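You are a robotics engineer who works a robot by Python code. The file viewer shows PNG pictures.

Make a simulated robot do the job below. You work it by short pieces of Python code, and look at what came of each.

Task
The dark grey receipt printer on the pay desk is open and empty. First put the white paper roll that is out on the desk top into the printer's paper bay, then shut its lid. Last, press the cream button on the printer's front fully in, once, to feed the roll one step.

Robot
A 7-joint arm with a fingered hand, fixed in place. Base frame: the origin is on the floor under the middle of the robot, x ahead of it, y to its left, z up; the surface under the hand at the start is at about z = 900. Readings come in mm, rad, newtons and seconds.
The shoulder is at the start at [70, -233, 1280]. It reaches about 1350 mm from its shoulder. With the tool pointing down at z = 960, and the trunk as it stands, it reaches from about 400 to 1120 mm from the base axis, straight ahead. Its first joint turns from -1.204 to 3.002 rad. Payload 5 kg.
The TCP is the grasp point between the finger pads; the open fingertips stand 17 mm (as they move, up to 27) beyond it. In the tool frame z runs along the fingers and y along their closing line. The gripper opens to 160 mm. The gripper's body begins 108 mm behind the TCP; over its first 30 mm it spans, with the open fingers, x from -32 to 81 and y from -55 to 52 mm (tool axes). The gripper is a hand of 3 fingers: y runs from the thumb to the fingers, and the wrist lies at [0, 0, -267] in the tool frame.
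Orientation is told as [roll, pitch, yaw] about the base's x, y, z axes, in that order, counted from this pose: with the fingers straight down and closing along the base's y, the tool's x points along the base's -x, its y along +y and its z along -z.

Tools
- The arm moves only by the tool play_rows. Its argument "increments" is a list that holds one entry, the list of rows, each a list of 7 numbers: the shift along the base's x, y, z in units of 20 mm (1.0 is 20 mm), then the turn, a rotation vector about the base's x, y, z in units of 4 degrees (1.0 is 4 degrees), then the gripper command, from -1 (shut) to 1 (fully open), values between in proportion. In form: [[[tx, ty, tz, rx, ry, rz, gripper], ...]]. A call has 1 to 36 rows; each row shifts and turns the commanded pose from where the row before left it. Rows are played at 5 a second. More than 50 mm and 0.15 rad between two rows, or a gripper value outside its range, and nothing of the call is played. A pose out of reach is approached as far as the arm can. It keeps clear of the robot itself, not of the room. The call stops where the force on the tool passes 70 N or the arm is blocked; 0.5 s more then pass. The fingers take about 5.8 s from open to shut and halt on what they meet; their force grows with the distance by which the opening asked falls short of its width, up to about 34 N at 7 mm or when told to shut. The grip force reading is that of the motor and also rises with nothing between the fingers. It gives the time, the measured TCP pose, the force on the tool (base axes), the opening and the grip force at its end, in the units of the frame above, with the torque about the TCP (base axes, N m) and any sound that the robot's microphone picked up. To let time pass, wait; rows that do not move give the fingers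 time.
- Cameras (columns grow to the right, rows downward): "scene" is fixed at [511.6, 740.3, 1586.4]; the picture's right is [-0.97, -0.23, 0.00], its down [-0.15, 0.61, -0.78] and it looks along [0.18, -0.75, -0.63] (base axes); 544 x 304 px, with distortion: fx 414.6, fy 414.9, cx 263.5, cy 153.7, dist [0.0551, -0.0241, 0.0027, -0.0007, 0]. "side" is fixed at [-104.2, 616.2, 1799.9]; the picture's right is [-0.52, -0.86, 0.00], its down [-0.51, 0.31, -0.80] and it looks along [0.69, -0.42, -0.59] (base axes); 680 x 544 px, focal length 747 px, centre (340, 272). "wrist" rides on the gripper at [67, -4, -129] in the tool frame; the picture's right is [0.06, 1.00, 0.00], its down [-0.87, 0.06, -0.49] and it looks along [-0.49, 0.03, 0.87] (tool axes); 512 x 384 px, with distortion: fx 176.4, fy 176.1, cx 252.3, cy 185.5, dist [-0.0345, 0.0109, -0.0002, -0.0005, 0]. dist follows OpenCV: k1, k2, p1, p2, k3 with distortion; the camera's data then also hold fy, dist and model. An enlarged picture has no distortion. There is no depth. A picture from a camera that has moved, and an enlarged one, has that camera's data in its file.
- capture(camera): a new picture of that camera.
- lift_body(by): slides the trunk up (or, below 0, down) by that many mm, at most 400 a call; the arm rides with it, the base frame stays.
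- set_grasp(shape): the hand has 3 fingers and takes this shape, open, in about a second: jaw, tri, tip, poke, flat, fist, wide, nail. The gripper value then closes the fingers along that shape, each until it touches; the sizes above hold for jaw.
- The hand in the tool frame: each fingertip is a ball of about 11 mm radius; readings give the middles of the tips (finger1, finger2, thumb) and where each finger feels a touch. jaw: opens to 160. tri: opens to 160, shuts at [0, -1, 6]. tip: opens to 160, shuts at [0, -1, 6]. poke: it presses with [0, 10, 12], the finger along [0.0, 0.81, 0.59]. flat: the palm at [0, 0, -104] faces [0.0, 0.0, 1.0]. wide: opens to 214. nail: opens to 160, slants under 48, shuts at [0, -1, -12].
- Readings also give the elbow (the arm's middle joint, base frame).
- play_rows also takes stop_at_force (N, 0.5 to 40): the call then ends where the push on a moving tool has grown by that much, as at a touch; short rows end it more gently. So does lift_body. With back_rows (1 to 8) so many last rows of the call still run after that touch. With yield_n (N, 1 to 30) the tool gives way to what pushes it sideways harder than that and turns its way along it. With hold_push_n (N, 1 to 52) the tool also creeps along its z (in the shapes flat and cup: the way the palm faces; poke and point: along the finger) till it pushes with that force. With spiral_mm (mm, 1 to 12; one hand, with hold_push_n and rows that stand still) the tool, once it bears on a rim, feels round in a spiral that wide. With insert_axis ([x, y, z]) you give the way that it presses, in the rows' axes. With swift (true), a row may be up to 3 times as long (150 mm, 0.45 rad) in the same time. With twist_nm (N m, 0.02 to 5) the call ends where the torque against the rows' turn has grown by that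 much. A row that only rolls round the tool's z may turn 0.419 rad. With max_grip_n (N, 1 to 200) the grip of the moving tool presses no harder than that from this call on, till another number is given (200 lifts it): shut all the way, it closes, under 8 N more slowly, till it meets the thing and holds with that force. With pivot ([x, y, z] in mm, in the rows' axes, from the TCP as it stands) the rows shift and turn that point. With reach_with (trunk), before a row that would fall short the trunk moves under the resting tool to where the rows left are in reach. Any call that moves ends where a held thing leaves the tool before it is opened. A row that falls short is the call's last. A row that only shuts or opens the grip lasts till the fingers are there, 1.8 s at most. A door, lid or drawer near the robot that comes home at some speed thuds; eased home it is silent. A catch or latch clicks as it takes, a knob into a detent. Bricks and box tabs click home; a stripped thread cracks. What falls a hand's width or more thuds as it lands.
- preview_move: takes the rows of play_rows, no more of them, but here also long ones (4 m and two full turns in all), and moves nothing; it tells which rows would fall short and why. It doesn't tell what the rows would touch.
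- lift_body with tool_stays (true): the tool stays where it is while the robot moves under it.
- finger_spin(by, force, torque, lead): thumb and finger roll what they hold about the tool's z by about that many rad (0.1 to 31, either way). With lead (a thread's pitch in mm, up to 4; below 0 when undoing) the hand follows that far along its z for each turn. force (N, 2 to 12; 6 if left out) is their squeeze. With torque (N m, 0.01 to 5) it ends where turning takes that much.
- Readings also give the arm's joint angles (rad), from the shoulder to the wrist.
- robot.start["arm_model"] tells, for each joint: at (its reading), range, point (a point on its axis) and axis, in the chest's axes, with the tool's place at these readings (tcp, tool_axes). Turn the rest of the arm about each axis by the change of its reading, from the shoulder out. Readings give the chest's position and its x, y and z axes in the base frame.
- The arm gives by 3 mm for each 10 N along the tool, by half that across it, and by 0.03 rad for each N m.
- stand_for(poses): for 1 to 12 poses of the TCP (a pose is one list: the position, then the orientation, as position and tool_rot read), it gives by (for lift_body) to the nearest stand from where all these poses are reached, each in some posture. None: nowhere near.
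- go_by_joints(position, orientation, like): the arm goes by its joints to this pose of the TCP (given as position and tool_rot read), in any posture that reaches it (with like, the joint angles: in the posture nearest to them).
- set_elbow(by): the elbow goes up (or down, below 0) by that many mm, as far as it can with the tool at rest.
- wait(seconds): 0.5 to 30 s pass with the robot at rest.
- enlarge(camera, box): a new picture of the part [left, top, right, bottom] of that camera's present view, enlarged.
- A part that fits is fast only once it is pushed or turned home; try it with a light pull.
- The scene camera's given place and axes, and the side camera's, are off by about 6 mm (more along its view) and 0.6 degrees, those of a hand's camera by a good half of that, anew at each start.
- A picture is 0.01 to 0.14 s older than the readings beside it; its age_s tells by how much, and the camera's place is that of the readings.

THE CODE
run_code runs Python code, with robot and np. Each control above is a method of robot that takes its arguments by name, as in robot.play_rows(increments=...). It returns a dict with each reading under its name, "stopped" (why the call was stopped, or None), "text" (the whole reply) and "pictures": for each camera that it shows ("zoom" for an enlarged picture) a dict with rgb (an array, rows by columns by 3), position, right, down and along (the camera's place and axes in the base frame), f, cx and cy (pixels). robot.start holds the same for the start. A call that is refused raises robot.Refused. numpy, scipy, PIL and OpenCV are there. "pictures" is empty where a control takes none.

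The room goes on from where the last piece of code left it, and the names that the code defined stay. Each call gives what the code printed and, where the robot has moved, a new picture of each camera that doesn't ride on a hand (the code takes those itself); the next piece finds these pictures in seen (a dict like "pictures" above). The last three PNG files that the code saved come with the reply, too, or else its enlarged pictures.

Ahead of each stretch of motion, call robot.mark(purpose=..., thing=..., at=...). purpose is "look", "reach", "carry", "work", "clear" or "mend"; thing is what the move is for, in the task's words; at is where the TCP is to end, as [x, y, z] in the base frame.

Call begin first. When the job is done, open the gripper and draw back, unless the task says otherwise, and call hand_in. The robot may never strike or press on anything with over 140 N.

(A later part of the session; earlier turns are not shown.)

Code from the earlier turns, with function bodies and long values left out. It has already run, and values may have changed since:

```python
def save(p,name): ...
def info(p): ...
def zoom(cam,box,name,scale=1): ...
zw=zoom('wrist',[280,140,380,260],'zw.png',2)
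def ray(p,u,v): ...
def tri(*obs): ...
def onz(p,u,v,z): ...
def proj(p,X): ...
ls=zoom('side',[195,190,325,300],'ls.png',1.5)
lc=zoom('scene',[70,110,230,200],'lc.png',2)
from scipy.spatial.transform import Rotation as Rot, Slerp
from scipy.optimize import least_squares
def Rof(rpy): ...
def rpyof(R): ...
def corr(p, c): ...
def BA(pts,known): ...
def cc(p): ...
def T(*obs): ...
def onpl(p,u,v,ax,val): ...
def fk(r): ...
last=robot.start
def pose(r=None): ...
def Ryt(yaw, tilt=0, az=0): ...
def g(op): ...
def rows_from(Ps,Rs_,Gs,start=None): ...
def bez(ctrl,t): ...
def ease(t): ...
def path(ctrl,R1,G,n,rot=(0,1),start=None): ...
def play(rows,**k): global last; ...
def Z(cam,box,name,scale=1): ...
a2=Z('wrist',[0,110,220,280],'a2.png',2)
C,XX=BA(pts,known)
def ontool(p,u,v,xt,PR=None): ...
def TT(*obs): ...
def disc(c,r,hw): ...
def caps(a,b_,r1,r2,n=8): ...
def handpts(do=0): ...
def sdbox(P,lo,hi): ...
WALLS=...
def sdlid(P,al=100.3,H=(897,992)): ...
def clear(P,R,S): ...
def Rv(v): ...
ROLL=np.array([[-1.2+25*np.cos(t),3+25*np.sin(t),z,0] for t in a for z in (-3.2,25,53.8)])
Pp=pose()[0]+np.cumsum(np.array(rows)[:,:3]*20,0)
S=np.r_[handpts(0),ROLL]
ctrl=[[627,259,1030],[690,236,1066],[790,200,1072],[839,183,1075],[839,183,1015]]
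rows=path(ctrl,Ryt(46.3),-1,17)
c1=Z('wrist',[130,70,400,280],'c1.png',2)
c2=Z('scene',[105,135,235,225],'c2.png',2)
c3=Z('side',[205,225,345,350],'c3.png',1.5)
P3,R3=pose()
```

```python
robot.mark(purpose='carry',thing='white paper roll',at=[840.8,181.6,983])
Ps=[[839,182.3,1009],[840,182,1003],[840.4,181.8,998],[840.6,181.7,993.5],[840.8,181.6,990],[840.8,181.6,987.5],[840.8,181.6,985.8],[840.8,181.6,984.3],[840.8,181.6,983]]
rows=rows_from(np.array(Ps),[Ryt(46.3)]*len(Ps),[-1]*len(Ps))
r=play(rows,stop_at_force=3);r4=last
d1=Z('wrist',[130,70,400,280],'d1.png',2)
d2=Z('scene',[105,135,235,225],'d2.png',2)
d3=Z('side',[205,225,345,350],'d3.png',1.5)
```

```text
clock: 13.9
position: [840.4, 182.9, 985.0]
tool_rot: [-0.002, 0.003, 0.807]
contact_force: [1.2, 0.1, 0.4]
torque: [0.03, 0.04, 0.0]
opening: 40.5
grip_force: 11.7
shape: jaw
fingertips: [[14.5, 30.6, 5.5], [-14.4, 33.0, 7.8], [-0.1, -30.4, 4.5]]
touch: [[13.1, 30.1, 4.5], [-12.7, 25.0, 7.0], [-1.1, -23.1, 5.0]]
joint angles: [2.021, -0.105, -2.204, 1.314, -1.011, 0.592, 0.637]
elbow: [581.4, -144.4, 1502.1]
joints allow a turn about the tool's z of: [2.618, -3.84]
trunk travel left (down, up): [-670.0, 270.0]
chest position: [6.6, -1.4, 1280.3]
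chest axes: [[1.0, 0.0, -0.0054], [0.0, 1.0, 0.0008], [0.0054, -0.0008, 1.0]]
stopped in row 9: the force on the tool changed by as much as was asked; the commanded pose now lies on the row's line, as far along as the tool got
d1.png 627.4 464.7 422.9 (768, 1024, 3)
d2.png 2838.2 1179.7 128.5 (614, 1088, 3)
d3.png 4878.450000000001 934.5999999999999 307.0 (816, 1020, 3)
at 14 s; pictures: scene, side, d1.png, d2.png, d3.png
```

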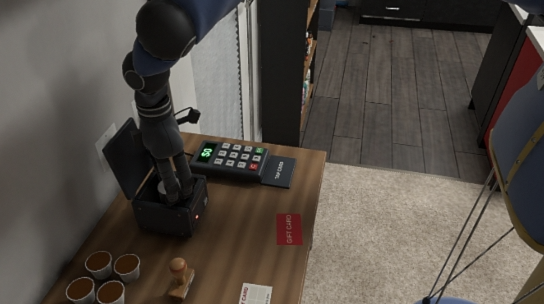

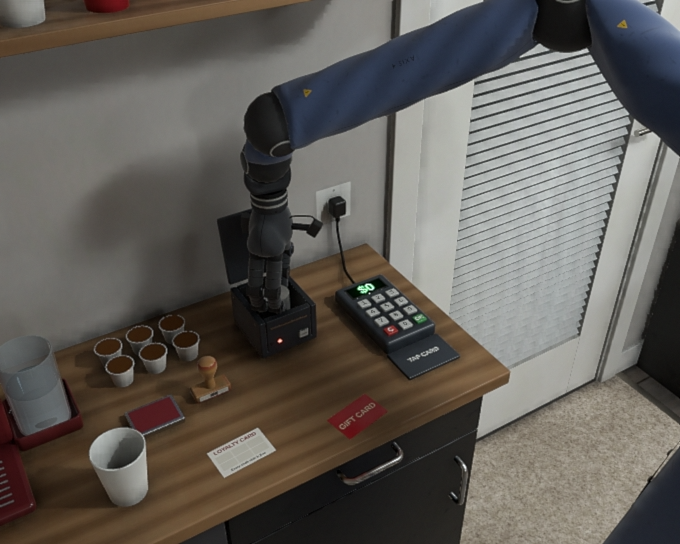

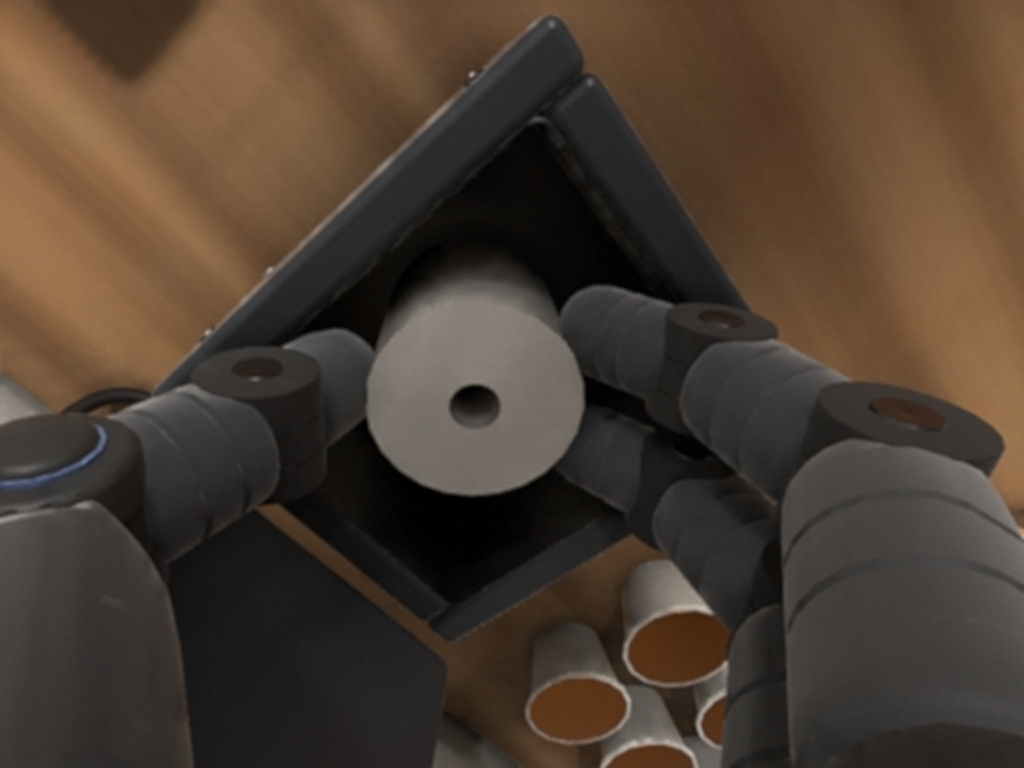

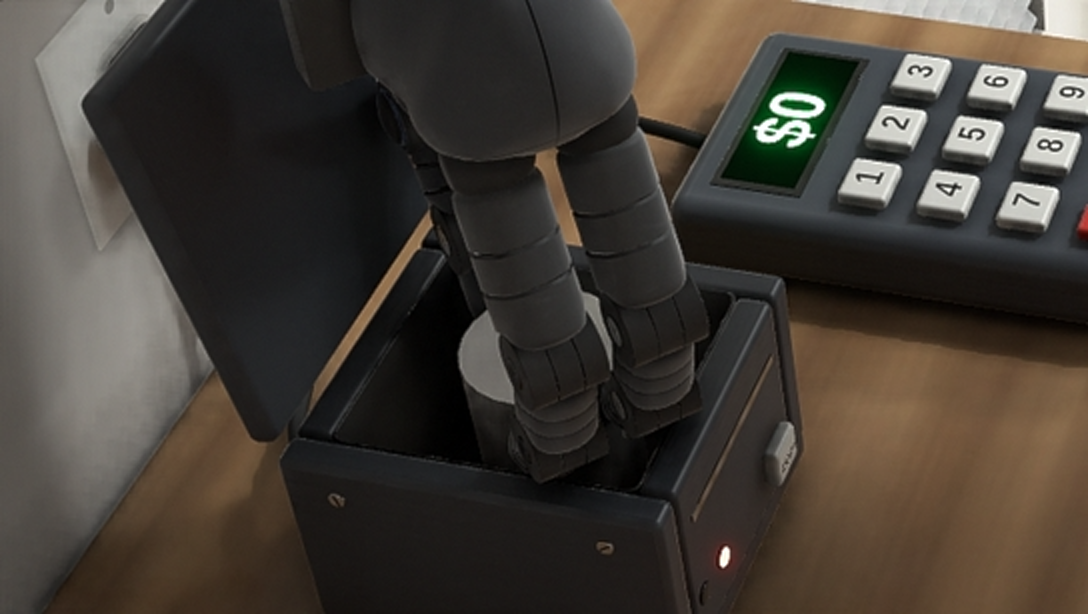

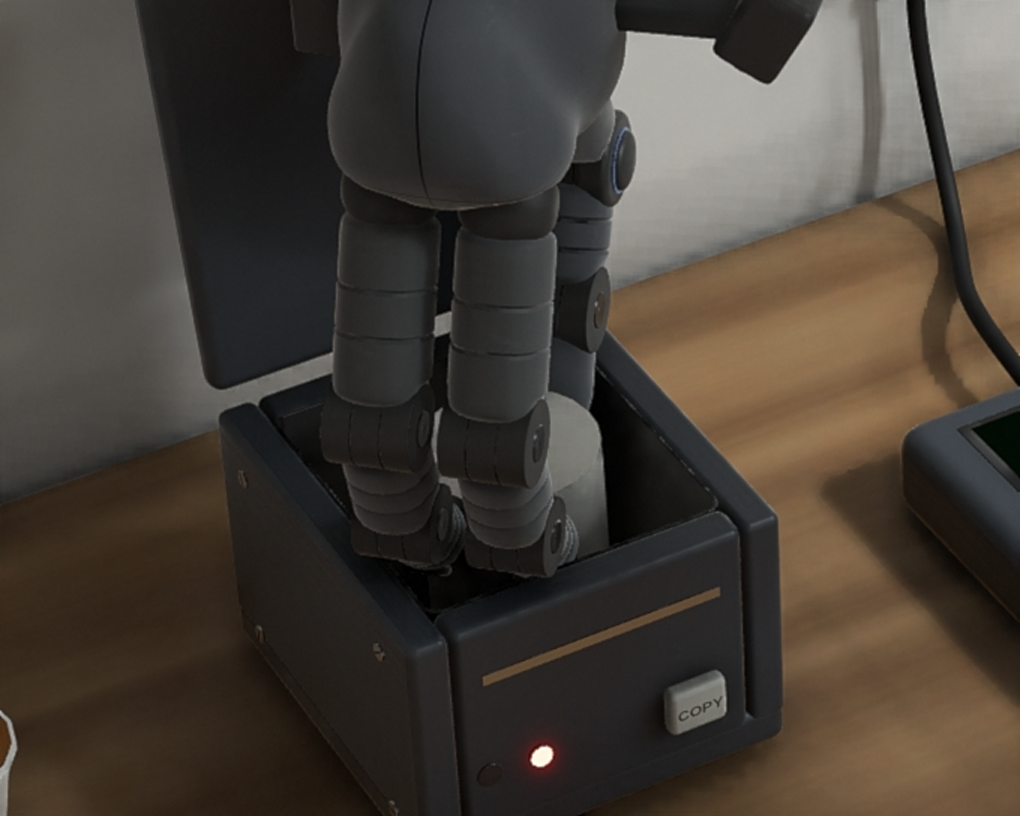

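```python
robot.mark(purpose='clear',thing='white paper roll',at=[841.5,182,987])
rows=[[0.05,-0.03,0.04,0,0,0,g(44)],[0.02,-0.02,0.06,0,0,0,g(47.5)],[0,0,0,0,0,0,g(47.5)]]
r=play(rows);r5=last
e1=Z('wrist',[130,70,400,280],'e1.png',2)
e2=Z('scene',[85,85,235,225],'e2.png',2)
e3=Z('side',[205,185,345,350],'e3.png',1.5)
```

```text
clock: 15.0
position: [841.5, 182.7, 987.2]
tool_rot: [-0.002, 0.002, 0.81]
contact_force: [-0.2, 3.2, -0.1]
torque: [-0.01, 0.04, 0.09]
opening: 46.0
grip_force: 0.0
shape: jaw
fingertips: [[15.6, 33.2, 6.3], [-14.5, 35.7, 6.9], [0.0, -33.2, 5.7]]
touch: [[20.5, 48.2, 3.1], -, [7.9, -43.5, 3.5]]
joint angles: [2.023, -0.103, -2.204, 1.316, -1.011, 0.592, 0.635]
elbow: [579.8, -145.3, 1503.3]
joints allow a turn about the tool's z of: [2.618, -3.84]
trunk travel left (down, up): [-670.0, 270.0]
chest position: [6.5, -1.0, 1280.3]
chest axes: [[1.0, 0.0001, -0.0053], [-0.0001, 1.0, 0.0006], [0.0053, -0.0006, 1.0]]
e1.png 627.4 464.7 422.9 (768, 1024, 3)
e2.png 1824.6 995.9 302.1 (614, 1088, 3)
e3.png 3695.8500000000004 831.6999999999999 430.45000000000005 (816, 1020, 3)
at 15 s; pictures: scene, side, e1.png, e2.png, e3.png
```

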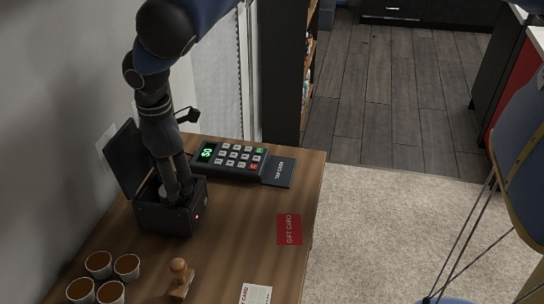

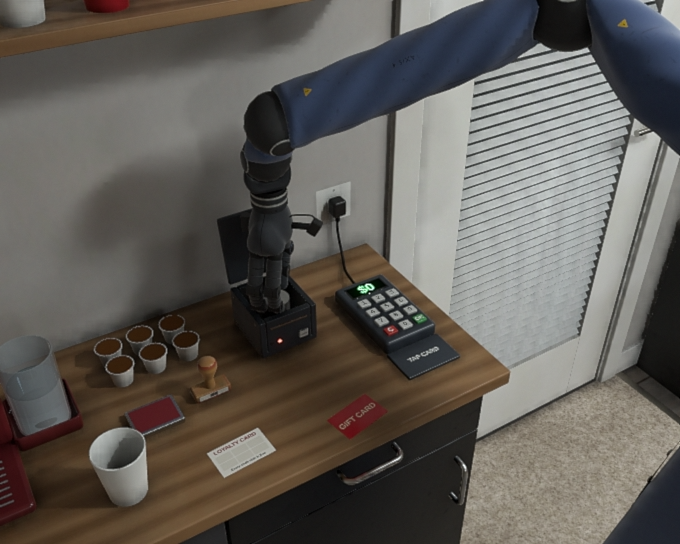

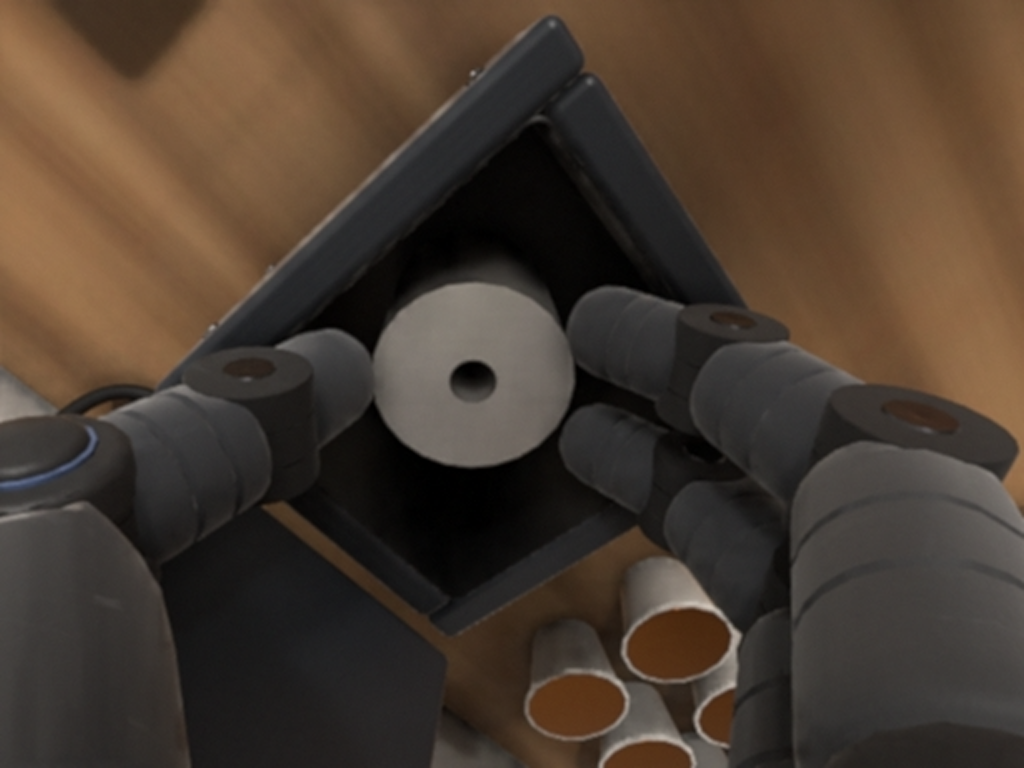

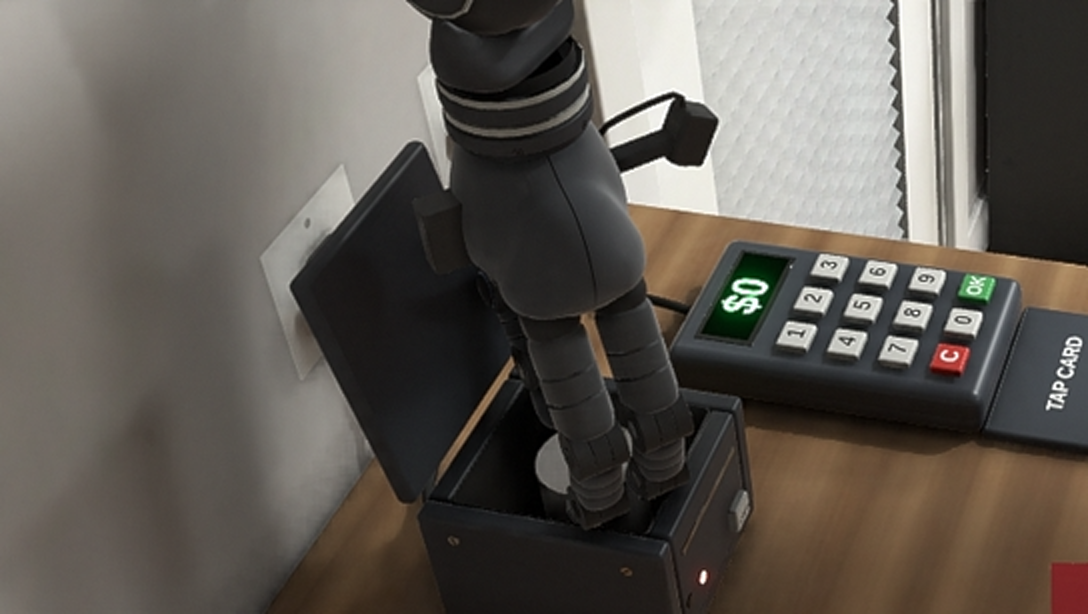

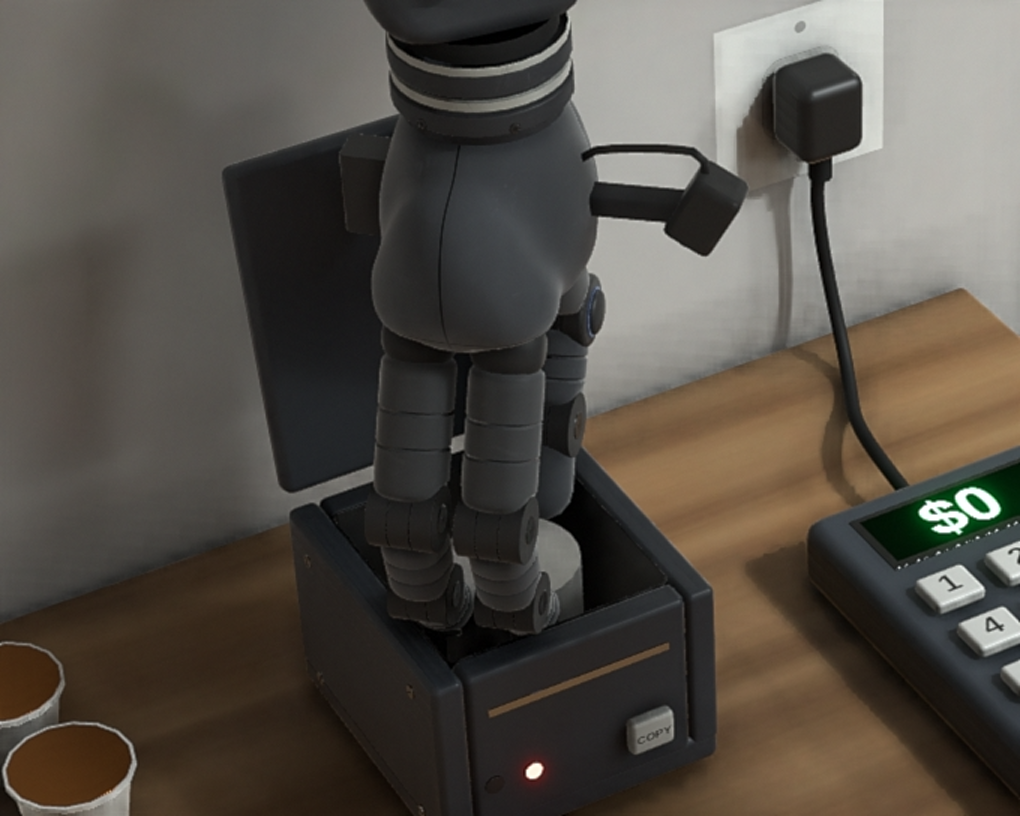

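```python
for z in [974,977,980]:
    print(z,onpl(e1,473,381,2,z),np.linalg.norm(onpl(e1,373,378,2,z)-onpl(e1,575,378,2,z)))
print('held ref',np.linalg.norm(onpl(d1,367,400,2,988.2)-onpl(d1,585,400,2,988.2)))
# silhouette fit of the lid as a rounded box
sil=[(ls,300,184),(ls,500,121),(ls,205,310),(ls,265,640),(ls,400,664),(ls,620,592),(ls,636,200),(ls,676,490),
     (lc,270,205),(lc,360,96),(lc,260,362),(lc,350,540),(lc,470,155),(lc,540,315),(lc,520,445),(lc,450,548),(lc,410,50),(lc,400,611),
     (zw,400,440),(zw,540,448),(zw,338,520),(zw,380,675),(zw,450,729),(zw,560,732),(c1,380,546),(c1,424,680),(e1,360,584),(e1,443,720),(a2,150,608),(a2,300,688)]
RY=[ray(cc(p),u,v) for p,u,v in sil]
def lidsd(P,v):
    hx,hz,al,L,t,y0,y1,rr=v
    a=np.radians(al);u=np.array([-np.cos(a),0,np.sin(a)]);n=np.array([np.sin(a),0,np.cos(a)])
    D=P-np.array([hx,0,hz]);return sdbox(np.stack([D@u,D[...,1],D@n],-1),np.array([0,y0,0])+rr,np.array([L,y1,t])-rr)-rr
def res(v):
    out=[]
    for o,d in RY:
        t0=(np.array([910,189,1050])-o)@d;tt=t0+np.arange(-100,100,0.25)
        out.append(lidsd(o+tt[:,None]*d,v).min())
    return np.r_[out,(v[7]-3.5)*1]
s=least_squares(res,[900,994,100,118,8,137,242,3.5],diff_step=1e-5);print(s.x,s.fun)
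```

```text
974 [841.8  186.85 974.  ] 51.69237698707698
977 [840.92 185.73 977.  ] 50.62785912219072
980 [840.04 184.6  980.  ] 49.56334125730456
held ref 49.8269726424025
[896.54 993.06 100.62 125.2    9.57 135.55 244.77   3.23] [-0.43  0.25 -0.19  0.11  0.45  1.19  0.02 -0.48  0.06  0.59 -0.49  0.2   0.03 -0.09  0.46  0.12  0.13  0.74  0.5   0.07  0.25  0.17 -0.03 -0.49
 -0.81 -1.21  0.03  0.9  -0.59 -1.73 -0.27]
at 15 s; pictures: none, as the robot has not moved
```

```python
HNG=np.array([901.5,0,990.])
def un(al):
    a=np.radians(al);return np.array([-np.cos(a),0,np.sin(a)]),np.array([np.sin(a),0,np.cos(a)])
def sdlid2(P,al):
    u,n=un(al);D=P-HNG;return sdbox(np.stack([D@u,D[...,1],D@n],-1),[2,135,-4.5],[126.5,244.5,4.5])
def hand(op):
    ft=op/2+10.3;tt=op/2+12
    I=lambda x,xs,ys:float(np.interp(x,xs,ys))
    fx=[10,19,30.6,45.3,68,90.6];tx=[12,21,30.8,48.2,70,92.2]
    F=[]
    for x in (15,-15):
        tip=[x,ft,6];dj=[x,I(ft,fx,[32,40,50,62,76,85]),I(ft,fx,[-10,-11.5,-13.5,-16,-19,-20])];mj=[x,I(ft,fx,[52,57,62,68,72,70]),I(ft,fx,[-48,-50,-53,-55,-58,-58])]
        F+=caps(tip,dj,10,10.5)+caps(dj,mj,11,12)+disc(dj,11.5,11.5)+disc(mj,13.5,13)+caps(mj,[x,45,-104],13,13)
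    tip=[0,-tt,5];dj=[0,-I(tt,tx,[25,33,41,53.5,70,85]),I(tt,tx,[-17,-18,-19,-20,-21,-22])];mj=[0,-I(tt,tx,[51,56,61,68,72,69]),I(tt,tx,[-52,-54,-57,-59,-61,-59])]
    Th=caps(tip,dj,11.5,11.5)+caps(dj,mj,12,13)+disc(dj,12.5,12.5)+disc(mj,15,15)+caps(mj,[0,-40,-104],15,15)
    B=caps([0,-24,-135],[0,24,-135],35,35)+caps([0,0,-150],[0,0,-270],35,38)+caps([30,-4,-135],[70,-4,-135],10,18)+caps([-38,0,-120],[-38,0,-150],18,18)
    return np.array(F),np.array(Th),np.array(B)
def clr(P,R,op,al):
    out=[]
    for S in hand(op):
        W=P+S[:,:3]@R.T
        out+=[min(float((sdbox(W,*w)-S[:,3]).min()) for w in WALLS),float((sdlid2(W,al)-S[:,3]).min())]
    return np.array(out)
def unroll(rows,start=None):
    p,R=start or pose();out=[]
    for r_ in rows:
        p=p+np.array(r_[:3])*20;R=Rot.from_rotvec(np.radians(np.array(r_[3:6])*4)).as_matrix()@R;out.append((p,R,(r_[6]+1)*80))
    return out
def tcp_for_thumb(Pt,R,op): return np.array(Pt)-R@np.array([0,-(op/2+12),5])
YL=184
RA=Ryt(90,28);OPA=36
PA=tcp_for_thumb([945,YL,1103],RA,OPA);print(PA)
ctrl=[[838,183,1050],[800,184,1130],[880,YL,1168],[PA[0]+4,YL,1165],PA]
N=20
Gs=[g(47.5)]*10+[g(44),g(44),g(40),g(40)]+[g(OPA)]*6
rowsA=path(ctrl,RA,Gs,N,rot=(0.15,0.8))
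for p,R,op in unroll(rowsA): print(p,np.degrees(rpyof(R)).round(),op,clr(p,R,op,100.6),'wrist',(p+R@[0,0,-267]).round())
print(robot.preview_move(increments=[rowsA])['text'])
```

```text
[ 916.16  184.   1093.33]
[841.41 182.71 988.75] [-0.  0. 46.] 47.5 [  0.84  61.09  -1.45  -1.08 105.11  27.1 ] wrist [ 841.  183. 1256.]
[841.04 182.73 993.36] [-0.  0. 46.] 47.5 [  3.21  60.94  -0.29   0.12 109.68  28.33] wrist [ 841.  183. 1260.]
[ 840.23  182.78 1000.9 ] [-0.  0. 46.] 47.5 [  6.9   61.56   3.83   2.3  117.16  31.09] wrist [ 840.  184. 1268.]
[ 838.89  182.84 1011.15] [-1. -0. 47.] 47.5 [ 13.34  64.2   12.64   5.53 127.57  36.94] wrist [ 837.  184. 1278.]
[ 837.1   182.94 1023.89] [-2. -0. 49.] 47.5 [ 23.41  69.11  25.41   9.74 139.78  46.88] wrist [ 830.  186. 1291.]
[ 835.23  183.05 1038.83] [-4. -1. 52.] 47.5 [ 36.21  74.96  41.27  14.74 152.85  60.45] wrist [ 819.  189. 1305.]
[ 833.91  183.19 1055.67] [-6. -2. 56.] 47.5 [ 51.06  80.89  59.64  20.09 167.55  76.67] wrist [ 806.  192. 1321.]
[ 834.04  183.34 1073.95] [-9. -2. 60.] 47.5 [ 67.43  85.75  79.91  28.91 183.44  94.21] wrist [ 793.  195. 1337.]
[ 836.7  183.5 1093. ] [-12.  -3.  66.] 47.5 [ 84.75  88.13 100.7   32.21 199.64 111.48] wrist [ 780.  196. 1354.]
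[ 843.03  183.66 1111.67] [-16.  -3.  71.] 47.5 [102.33  86.58 120.5   31.62 214.94 126.66] wrist [ 771.  196. 1368.]
[ 853.71  183.79 1128.19] [-19.  -2.  76.] 44.0 [119.74  78.54 138.09  27.6  227.81 137.89] wrist [ 766.  195. 1380.]
[ 868.51  183.9  1140.37] [-22.  -2.  81.] 44.0 [129.78  66.78 152.04  26.86 236.4  143.53] wrist [ 768.  193. 1388.]
[ 885.88  183.96 1145.58] [-25.  -1.  85.] 40.0 [134.28  49.33 158.75  27.83 238.8  142.01] wrist [ 775.  190. 1388.]
[ 901.86  183.99 1141.15] [-26.  -1.  88.] 40.0 [127.53  32.88 157.74  25.93 232.84 131.5 ] wrist [ 783.  187. 1380.]
[ 911.26  184.   1129.6 ] [-28.  -0.  89.] 36.0 [116.13  19.95 147.88  16.32 220.64 117.02] wrist [ 788.  185. 1366.]
[ 915.06  184.   1117.35] [-28.   0.  90.] 36.0 [103.77  13.97 137.33   8.47 208.06 104.41] wrist [ 790.  184. 1353.]
[ 916.24  184.   1107.08] [-28.   0.  90.] 36.0 [ 93.5   10.93 127.94   4.71 197.9   94.82] wrist [ 791.  184. 1343.]
[ 916.38  184.   1099.5 ] [-28.   0.  90.] 36.0 [ 85.92   9.39 120.86   4.23 190.43  88.03] wrist [ 791.  184. 1335.]
[ 916.24  184.   1094.88] [-28.   0.  90.] 36.0 [ 81.3    8.68 116.48   3.64 185.87  84.05] wrist [ 791.  184. 1331.]
[ 916.16  184.   1093.33] [-28.   0.  90.] 36.0 [ 79.75   8.47 115.     3.42 184.34  82.72] wrist [ 791.  184. 1329.]
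every row is in reach
fingertips at the last pose, as now bent (base frame): [[891.0, 168.0, 1073.0], [888.0, 198.0, 1071.0], [948.0, 183.0, 1106.0]]
at 15 s; pictures: scene, side
```

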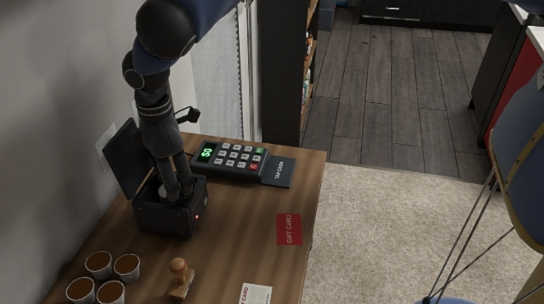

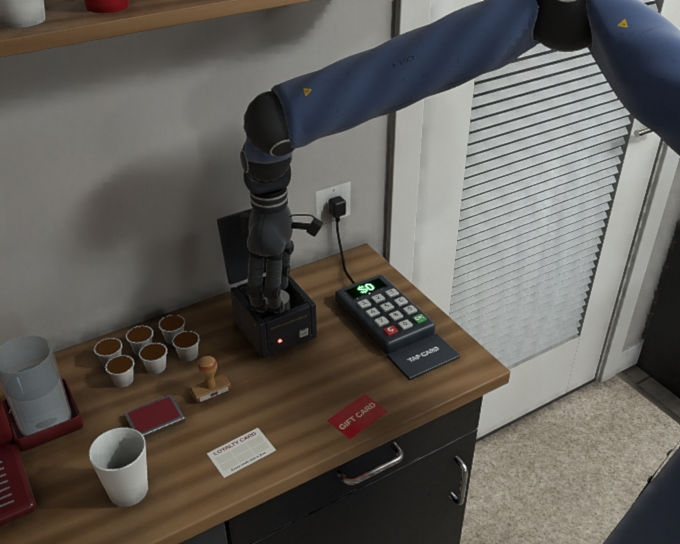

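```python
RA=Ryt(90,37);OPA=36
PA=tcp_for_thumb([947.5,YL,1105],RA,OPA);print(PA)
ctrl=[[838,183,1050],[810,184,1105],[880,YL,1145],[PA[0]+2,YL,1143],PA]
N=20
Gs=[g(47.5)]*8+[g(44),g(44),g(40),g(40)]+[g(OPA)]*8
rowsA=path(ctrl,RA,Gs,N,rot=(0.12,0.72))
for (p,R,op),rw_ in zip(unroll(rowsA),rowsA): print(p,np.degrees(rpyof(R)).round(),op,clr(p,R,op,100.6),'wrist',(p+R@[0,0,-267]).round(),round(np.radians(4*np.linalg.norm(rw_[3:6])),3))
ex=rows_from([np.array([780,YL,995.]),np.array([790,172,985.])],[Ryt(90,45),Ryt(90,45,20)],[-0.5,-0.5],(PA,RA))
print(robot.preview_move(increments=[rowsA+ex])['text'])
```

```text
[ 920.53  184.   1090.94]
[841.42 182.71 988.56] [-0.  0. 46.] 47.5 [  0.74  61.1   -1.49  -1.13 104.92  27.05] wrist [ 841.  183. 1256.] 0.0
[841.13 182.73 992.59] [-0.  0. 46.] 47.5 [  2.83  60.91  -0.51  -0.11 108.91  28.08] wrist [ 841.  183. 1260.] 0.0
[840.53 182.77 999.18] [-0.  0. 47.] 47.5 [  6.11  61.37   2.82   1.77 115.58  30.73] wrist [ 839.  184. 1266.] 0.006
[ 839.54  182.83 1008.17] [-2. -0. 48.] 47.5 [ 10.56  63.63  10.9    4.88 124.64  37.44] wrist [ 832.  186. 1275.] 0.037
[ 838.22  182.92 1019.33] [-4. -1. 51.] 47.5 [ 17.98  67.92  22.92   9.36 133.29  48.39] wrist [ 820.  190. 1286.] 0.067
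[ 836.88  183.03 1032.42] [-8. -2. 55.] 47.5 [ 27.78  73.01  37.99  15.22 143.21  62.83] wrist [ 802.  195. 1297.] 0.093
[ 836.11  183.17 1047.15] [-12.  -3.  60.] 47.5 [ 39.49  77.84  55.47  21.9  154.22  79.41] wrist [ 782.  198. 1308.] 0.113
[ 836.8   183.33 1063.12] [-17.  -3.  66.] 47.5 [ 52.81  81.22  73.96  29.27 165.45  96.37] wrist [ 761.  200. 1319.] 0.125
[ 840.02  183.5  1079.61] [-22.  -3.  72.] 44.0 [ 68.34  80.42  92.11  31.27 176.44 111.72] wrist [ 742.  200. 1328.] 0.129
[ 846.65  183.66 1095.5 ] [-26.  -3.  77.] 44.0 [ 83.89  77.11 109.84  28.02 186.27 123.54] wrist [ 729.  198. 1335.] 0.124
[ 856.89  183.79 1109.33] [-30.  -2.  82.] 40.0 [ 96.4   68.01 124.67  22.69 193.92 130.55] wrist [ 722.  194. 1340.] 0.11
[ 870.01  183.89 1119.78] [-34.  -1.  86.] 40.0 [105.13  56.8  136.82  16.27 198.95 132.42] wrist [ 722.  190. 1342.] 0.089
[ 884.75  183.95 1125.82] [-36.  -0.  89.] 36.0 [111.32  41.76 143.34  14.06 201.22 129.48] wrist [ 728.  186. 1342.] 0.061
[ 899.39  183.98 1126.37] [-37.  -0.  90.] 36.0 [109.77  27.33 146.21  14.39 200.03 121.54] wrist [ 739.  184. 1340.] 0.03
[ 911.11  184.   1120.75] [-37.   0.  90.] 36.0 [103.93  14.76 143.23  11.58 194.93 110.02] wrist [ 750.  184. 1334.] 0.003
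[ 917.49  184.   1111.61] [-37.   0.  90.] 36.0 [ 94.79   6.81 136.21   8.02 186.47  98.88] wrist [ 757.  184. 1325.] 0.0
[ 919.91  184.   1102.92] [-37.   0.  90.] 36.0 [ 86.11   2.83 128.76   6.52 178.14  90.51] wrist [ 759.  184. 1316.] 0.0
[ 920.54  184.   1096.34] [-37.   0.  90.] 36.0 [ 79.54   1.   122.81   5.57 171.7   84.85] wrist [ 760.  184. 1310.] 0.0
[ 920.57  184.   1092.3 ] [-37.   0.  90.] 36.0 [ 75.5    0.22 119.06   4.65 167.7   81.64] wrist [ 760.  184. 1306.] 0.0
[ 920.53  184.   1090.94] [-37.   0.  90.] 36.0 [ 74.14   0.01 117.78   4.35 166.36  80.57] wrist [ 760.  184. 1304.] 0.0
every row is in reach
fingertips at the last pose, as now bent (base frame): [[778.0, 151.0, 958.0], [766.0, 178.0, 956.0], [815.0, 180.0, 1007.0]]
at 15 s; pictures: scene, side
```

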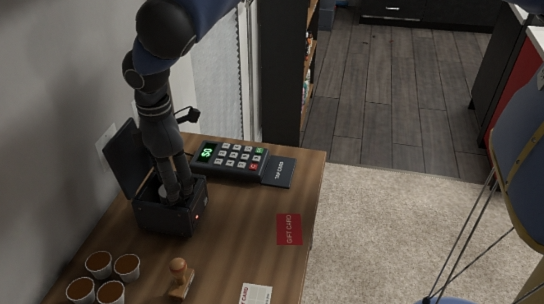

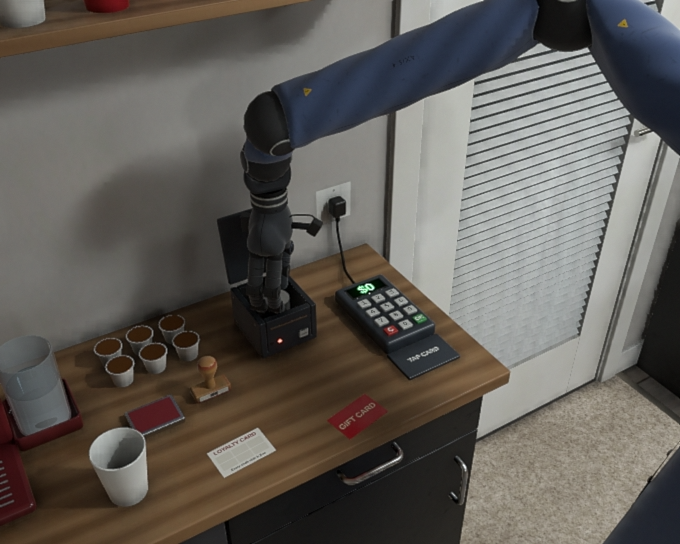

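```python
RA=Ryt(90,33);OPA=47.5
PA=tcp_for_thumb([947,YL,1107],RA,OPA);print(PA)
ctrl=[[837,183,1050],[808,184,1105],[876,YL,1146],[PA[0]+2,YL,1144],PA]
rowsA=path(ctrl,RA,g(OPA),20,rot=(0.12,0.72))
cl=np.array([clr(p,R,op,100.6) for p,R,op in unroll(rowsA)]);print(cl[4:].min(0),cl[10:,3])
assert cl[4:].min()>2.5
robot.mark(purpose='reach',thing="printer's lid",at=PA.round().tolist())
r=play(rowsA);r6=last;print(fk(last))
f1=Z('wrist',[100,10,420,260],'f1.png',2)
f2=Z('scene',[60,85,260,215],'f2.png',2)
f3=Z('side',[195,170,345,340],'f3.png',1.5)
```

```text
[ 914.29  184.   1091.72]
[ 17.64  12.16  22.29   4.39 133.19  47.66] [22.64 16.78 15.56 16.52 13.44  9.05  6.57  5.67  4.8   4.39]
clock: 19.4
position: [914.3, 183.1, 1091.8]
tool_rot: [-0.573, -0.004, 1.564]
contact_force: [-0.4, -0.2, 0.1]
torque: [-0.02, 0.0, 0.01]
opening: 45.7
grip_force: 0.0
shape: jaw
fingertips: [[14.0, 35.4, 6.9], [-15.6, 34.1, 7.1], [0.1, -35.8, 4.2]]
joint angles: [2.197, -0.087, -2.224, 1.529, -0.918, 0.073, 0.061]
elbow: [533.7, -155.8, 1586.9]
joints allow a turn about the tool's z of: [3.142, -3.142]
trunk travel left (down, up): [-670.0, 270.0]
chest position: [6.0, -1.5, 1280.3]
chest axes: [[1.0, 0.0, -0.005], [0.0, 1.0, 0.0009], [0.005, -0.0009, 1.0]]
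[[  70.31 -143.5  1281.05]
 [  70.31 -231.5  1281.17]
 [ 206.37 -216.71 1379.43]
 [ 535.13 -152.4  1588.58]
 [ 706.52  186.19 1395.33]
 [ 763.65  186.22 1320.39]
 [ 793.68  185.92 1274.31]
 [ 909.47  185.15 1096.94]]
f1.png 526.8 487.9 539.1 (768, 1024, 3)
f2.png 1962.4 1028.3 325.3 (614, 1088, 3)
f3.png 3587.1000000000004 846.25 489.84999999999997 (816, 1020, 3)
at 19 s; pictures: scene, side, f1.png, f2.png, f3.png
```

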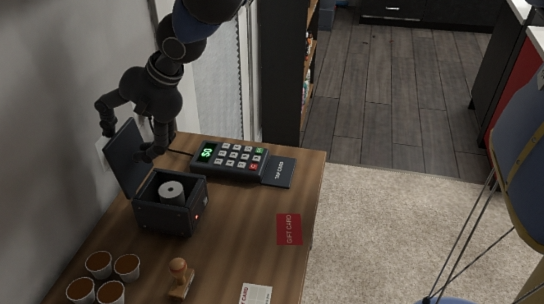

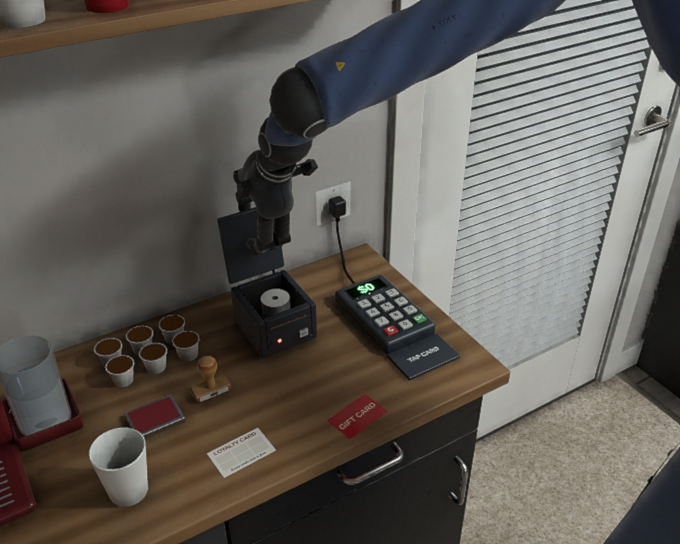

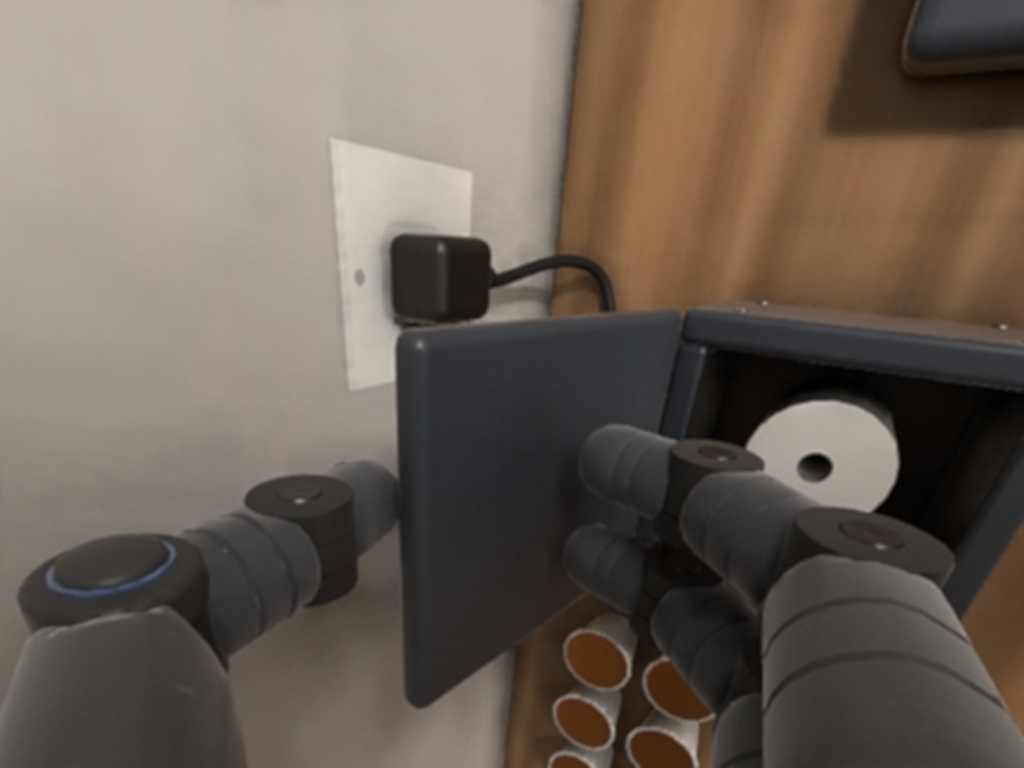

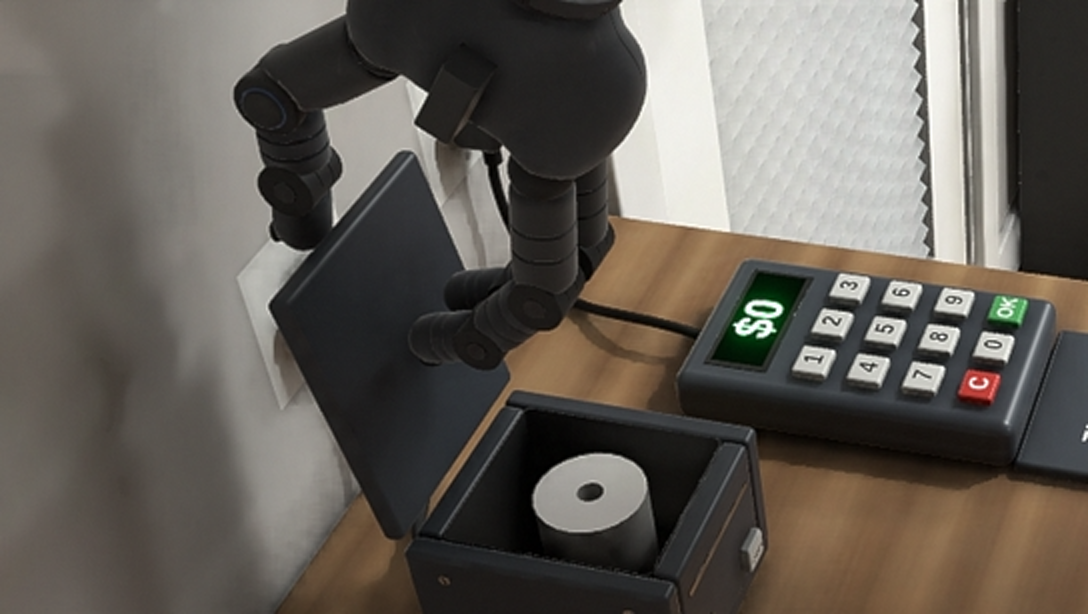

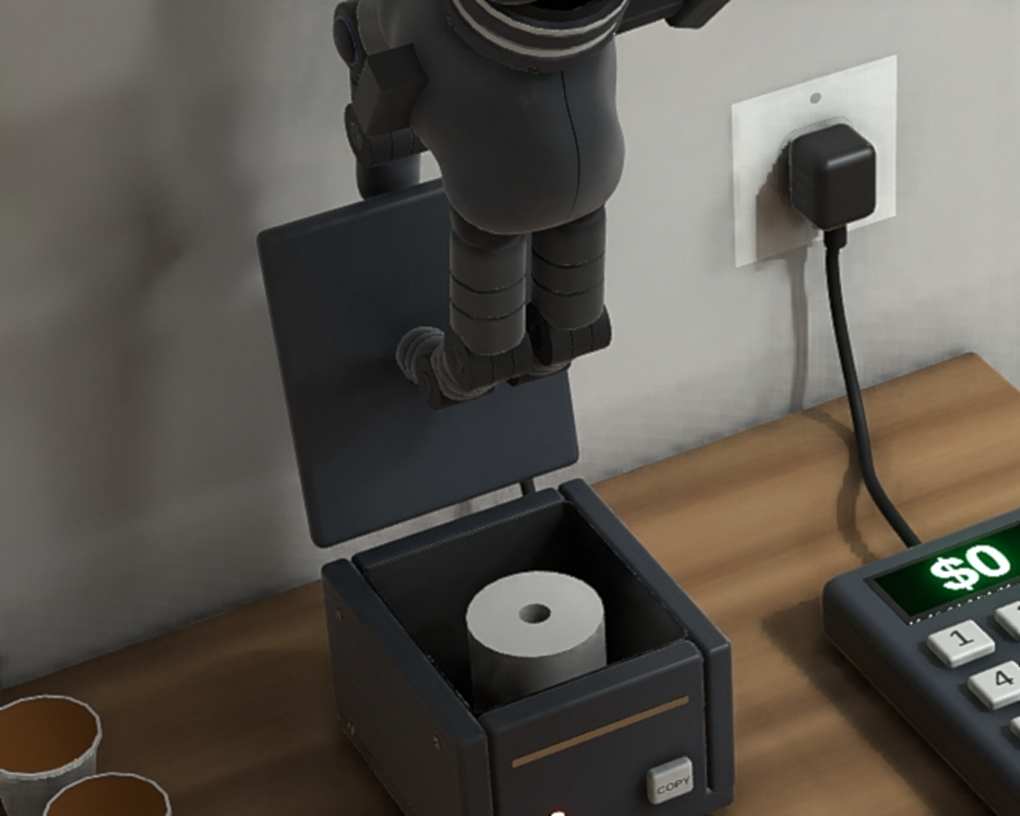

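```python
print('roll top',T((f1,815,467),(f2,591,491),(f3,535,613)))
def lidpose(al,r_,tau,op,n_=16,y=YL,az=0):
    u,n=un(al);Pt=HNG+r_*u+n_*n;Pt[1]=y;R=Ryt(90,tau,az);return tcp_for_thumb(Pt,R,op),R
als=[101.5,99.5,96.5,92.5,87.5,82,76,70,64,58,53,49,46.5]
Ps=[];Rq=[];Gs=[]
for al in als:
    r_=np.interp(al,[46,80,92,102],[110,114,118,124]);tau=np.interp(al,[46,102],[39,33]);op=np.interp(al,[76,82,87.5,92.5,96.5,99.5,101.5],[18,22,26,30,34,38,42])
    P,R=lidpose(al,r_,tau,op);Ps.append(P);Rq.append(R);Gs.append(g(op));print(al,P,op,clr(P,R,op,min(al,100.6)))
rows=rows_from(Ps,Rq,Gs)
robot.mark(purpose='work',thing="printer's lid",at=Ps[-1].round().tolist())
r=play(rows);r7=last
g1=Z('wrist',[100,10,420,260],'g1.png',2)
g2=Z('scene',[60,110,260,240],'g2.png',2)
g3=Z('side',[205,200,355,370],'g3.png',1.5)
```

```text
roll top (array([840.51, 184.54, 978.35]), [0.1, 0.1, 0.1])
101.5 [ 911.45  184.   1094.22] 42.0 [ 77.12  13.39 118.64  -0.18 175.91  87.3 ]
99.5 [ 908.84  184.   1095.35] 38.0 [ 79.27  13.09 117.44  -2.04 176.34  88.15]
96.5 [ 904.14  184.   1096.23] 34.0 [ 81.17  11.93 115.62  -1.98 176.18  87.36]
92.5 [ 897.47  184.   1096.53] 30.0 [ 82.71  10.94 113.18  -1.88 175.26  86.22]
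87.5 [ 888.98  184.   1097.03] 26.0 [ 84.94   9.91 111.28  -1.18 174.6   85.67]
82 [ 879.7   184.   1096.63] 22.0 [ 86.33   8.47 109.29  -0.1  173.2   85.12]
76 [ 869.6  184.  1095.8] 18.0 [ 85.79   6.55 107.53   0.   171.45  85.39]
70 [ 858.08  184.   1093.04] 18.0 [ 82.62   7.87 105.37  -0.   168.49  86.1 ]
64 [ 846.96  184.   1089.12] 18.0 [ 78.31   8.86 103.16  -0.   165.11  86.95]
58 [ 836.36  184.   1084.07] 18.0 [ 72.31   9.5  100.93  -0.   161.34  87.95]
53 [ 828.    184.   1079.06] 18.0 [ 66.79   9.77  97.94  -0.   157.91  88.91]
49 [ 821.66  184.   1074.56] 18.0 [ 61.99   9.81  93.84  -0.   154.99  89.34]
46.5 [ 817.87  184.   1071.54] 18.0 [ 58.79   9.75  91.1   -0.   153.09  89.54]
clock: 22.5
position: [818.3, 183.5, 1072.3]
tool_rot: [-0.678, 0.001, 1.574]
contact_force: [-0.4, 0.7, 2.8]
torque: [0.02, -0.05, -0.01]
opening: 13.8
grip_force: 1.6
shape: jaw
fingertips: [[15.3, 15.9, 6.4], [-14.5, 15.5, 5.3], [0.2, -16.2, 3.9]]
touch: [-, -, [0.1, -5.1, 5.2]]
joint angles: [2.244, -0.096, -2.183, 1.801, -0.974, -0.14, 0.283]
elbow: [516.1, -149.2, 1613.1]
joints allow a turn about the tool's z of: [2.793, -1.745]
trunk travel left (down, up): [-670.0, 270.0]
chest position: [4.8, -1.2, 1279.8]
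chest axes: [[1.0, -0.0001, -0.0043], [0.0001, 1.0, 0.001], [0.0043, -0.001, 1.0]]
g1.png 526.8 487.9 539.1 (768, 1024, 3)
g2.png 1966.2 1029.3 207.3 (614, 1088, 3)
g3.png 3587.1000000000004 798.25 345.85 (816, 1020, 3)
at 22 s; pictures: scene, side, g1.png, g2.png, g3.png
```

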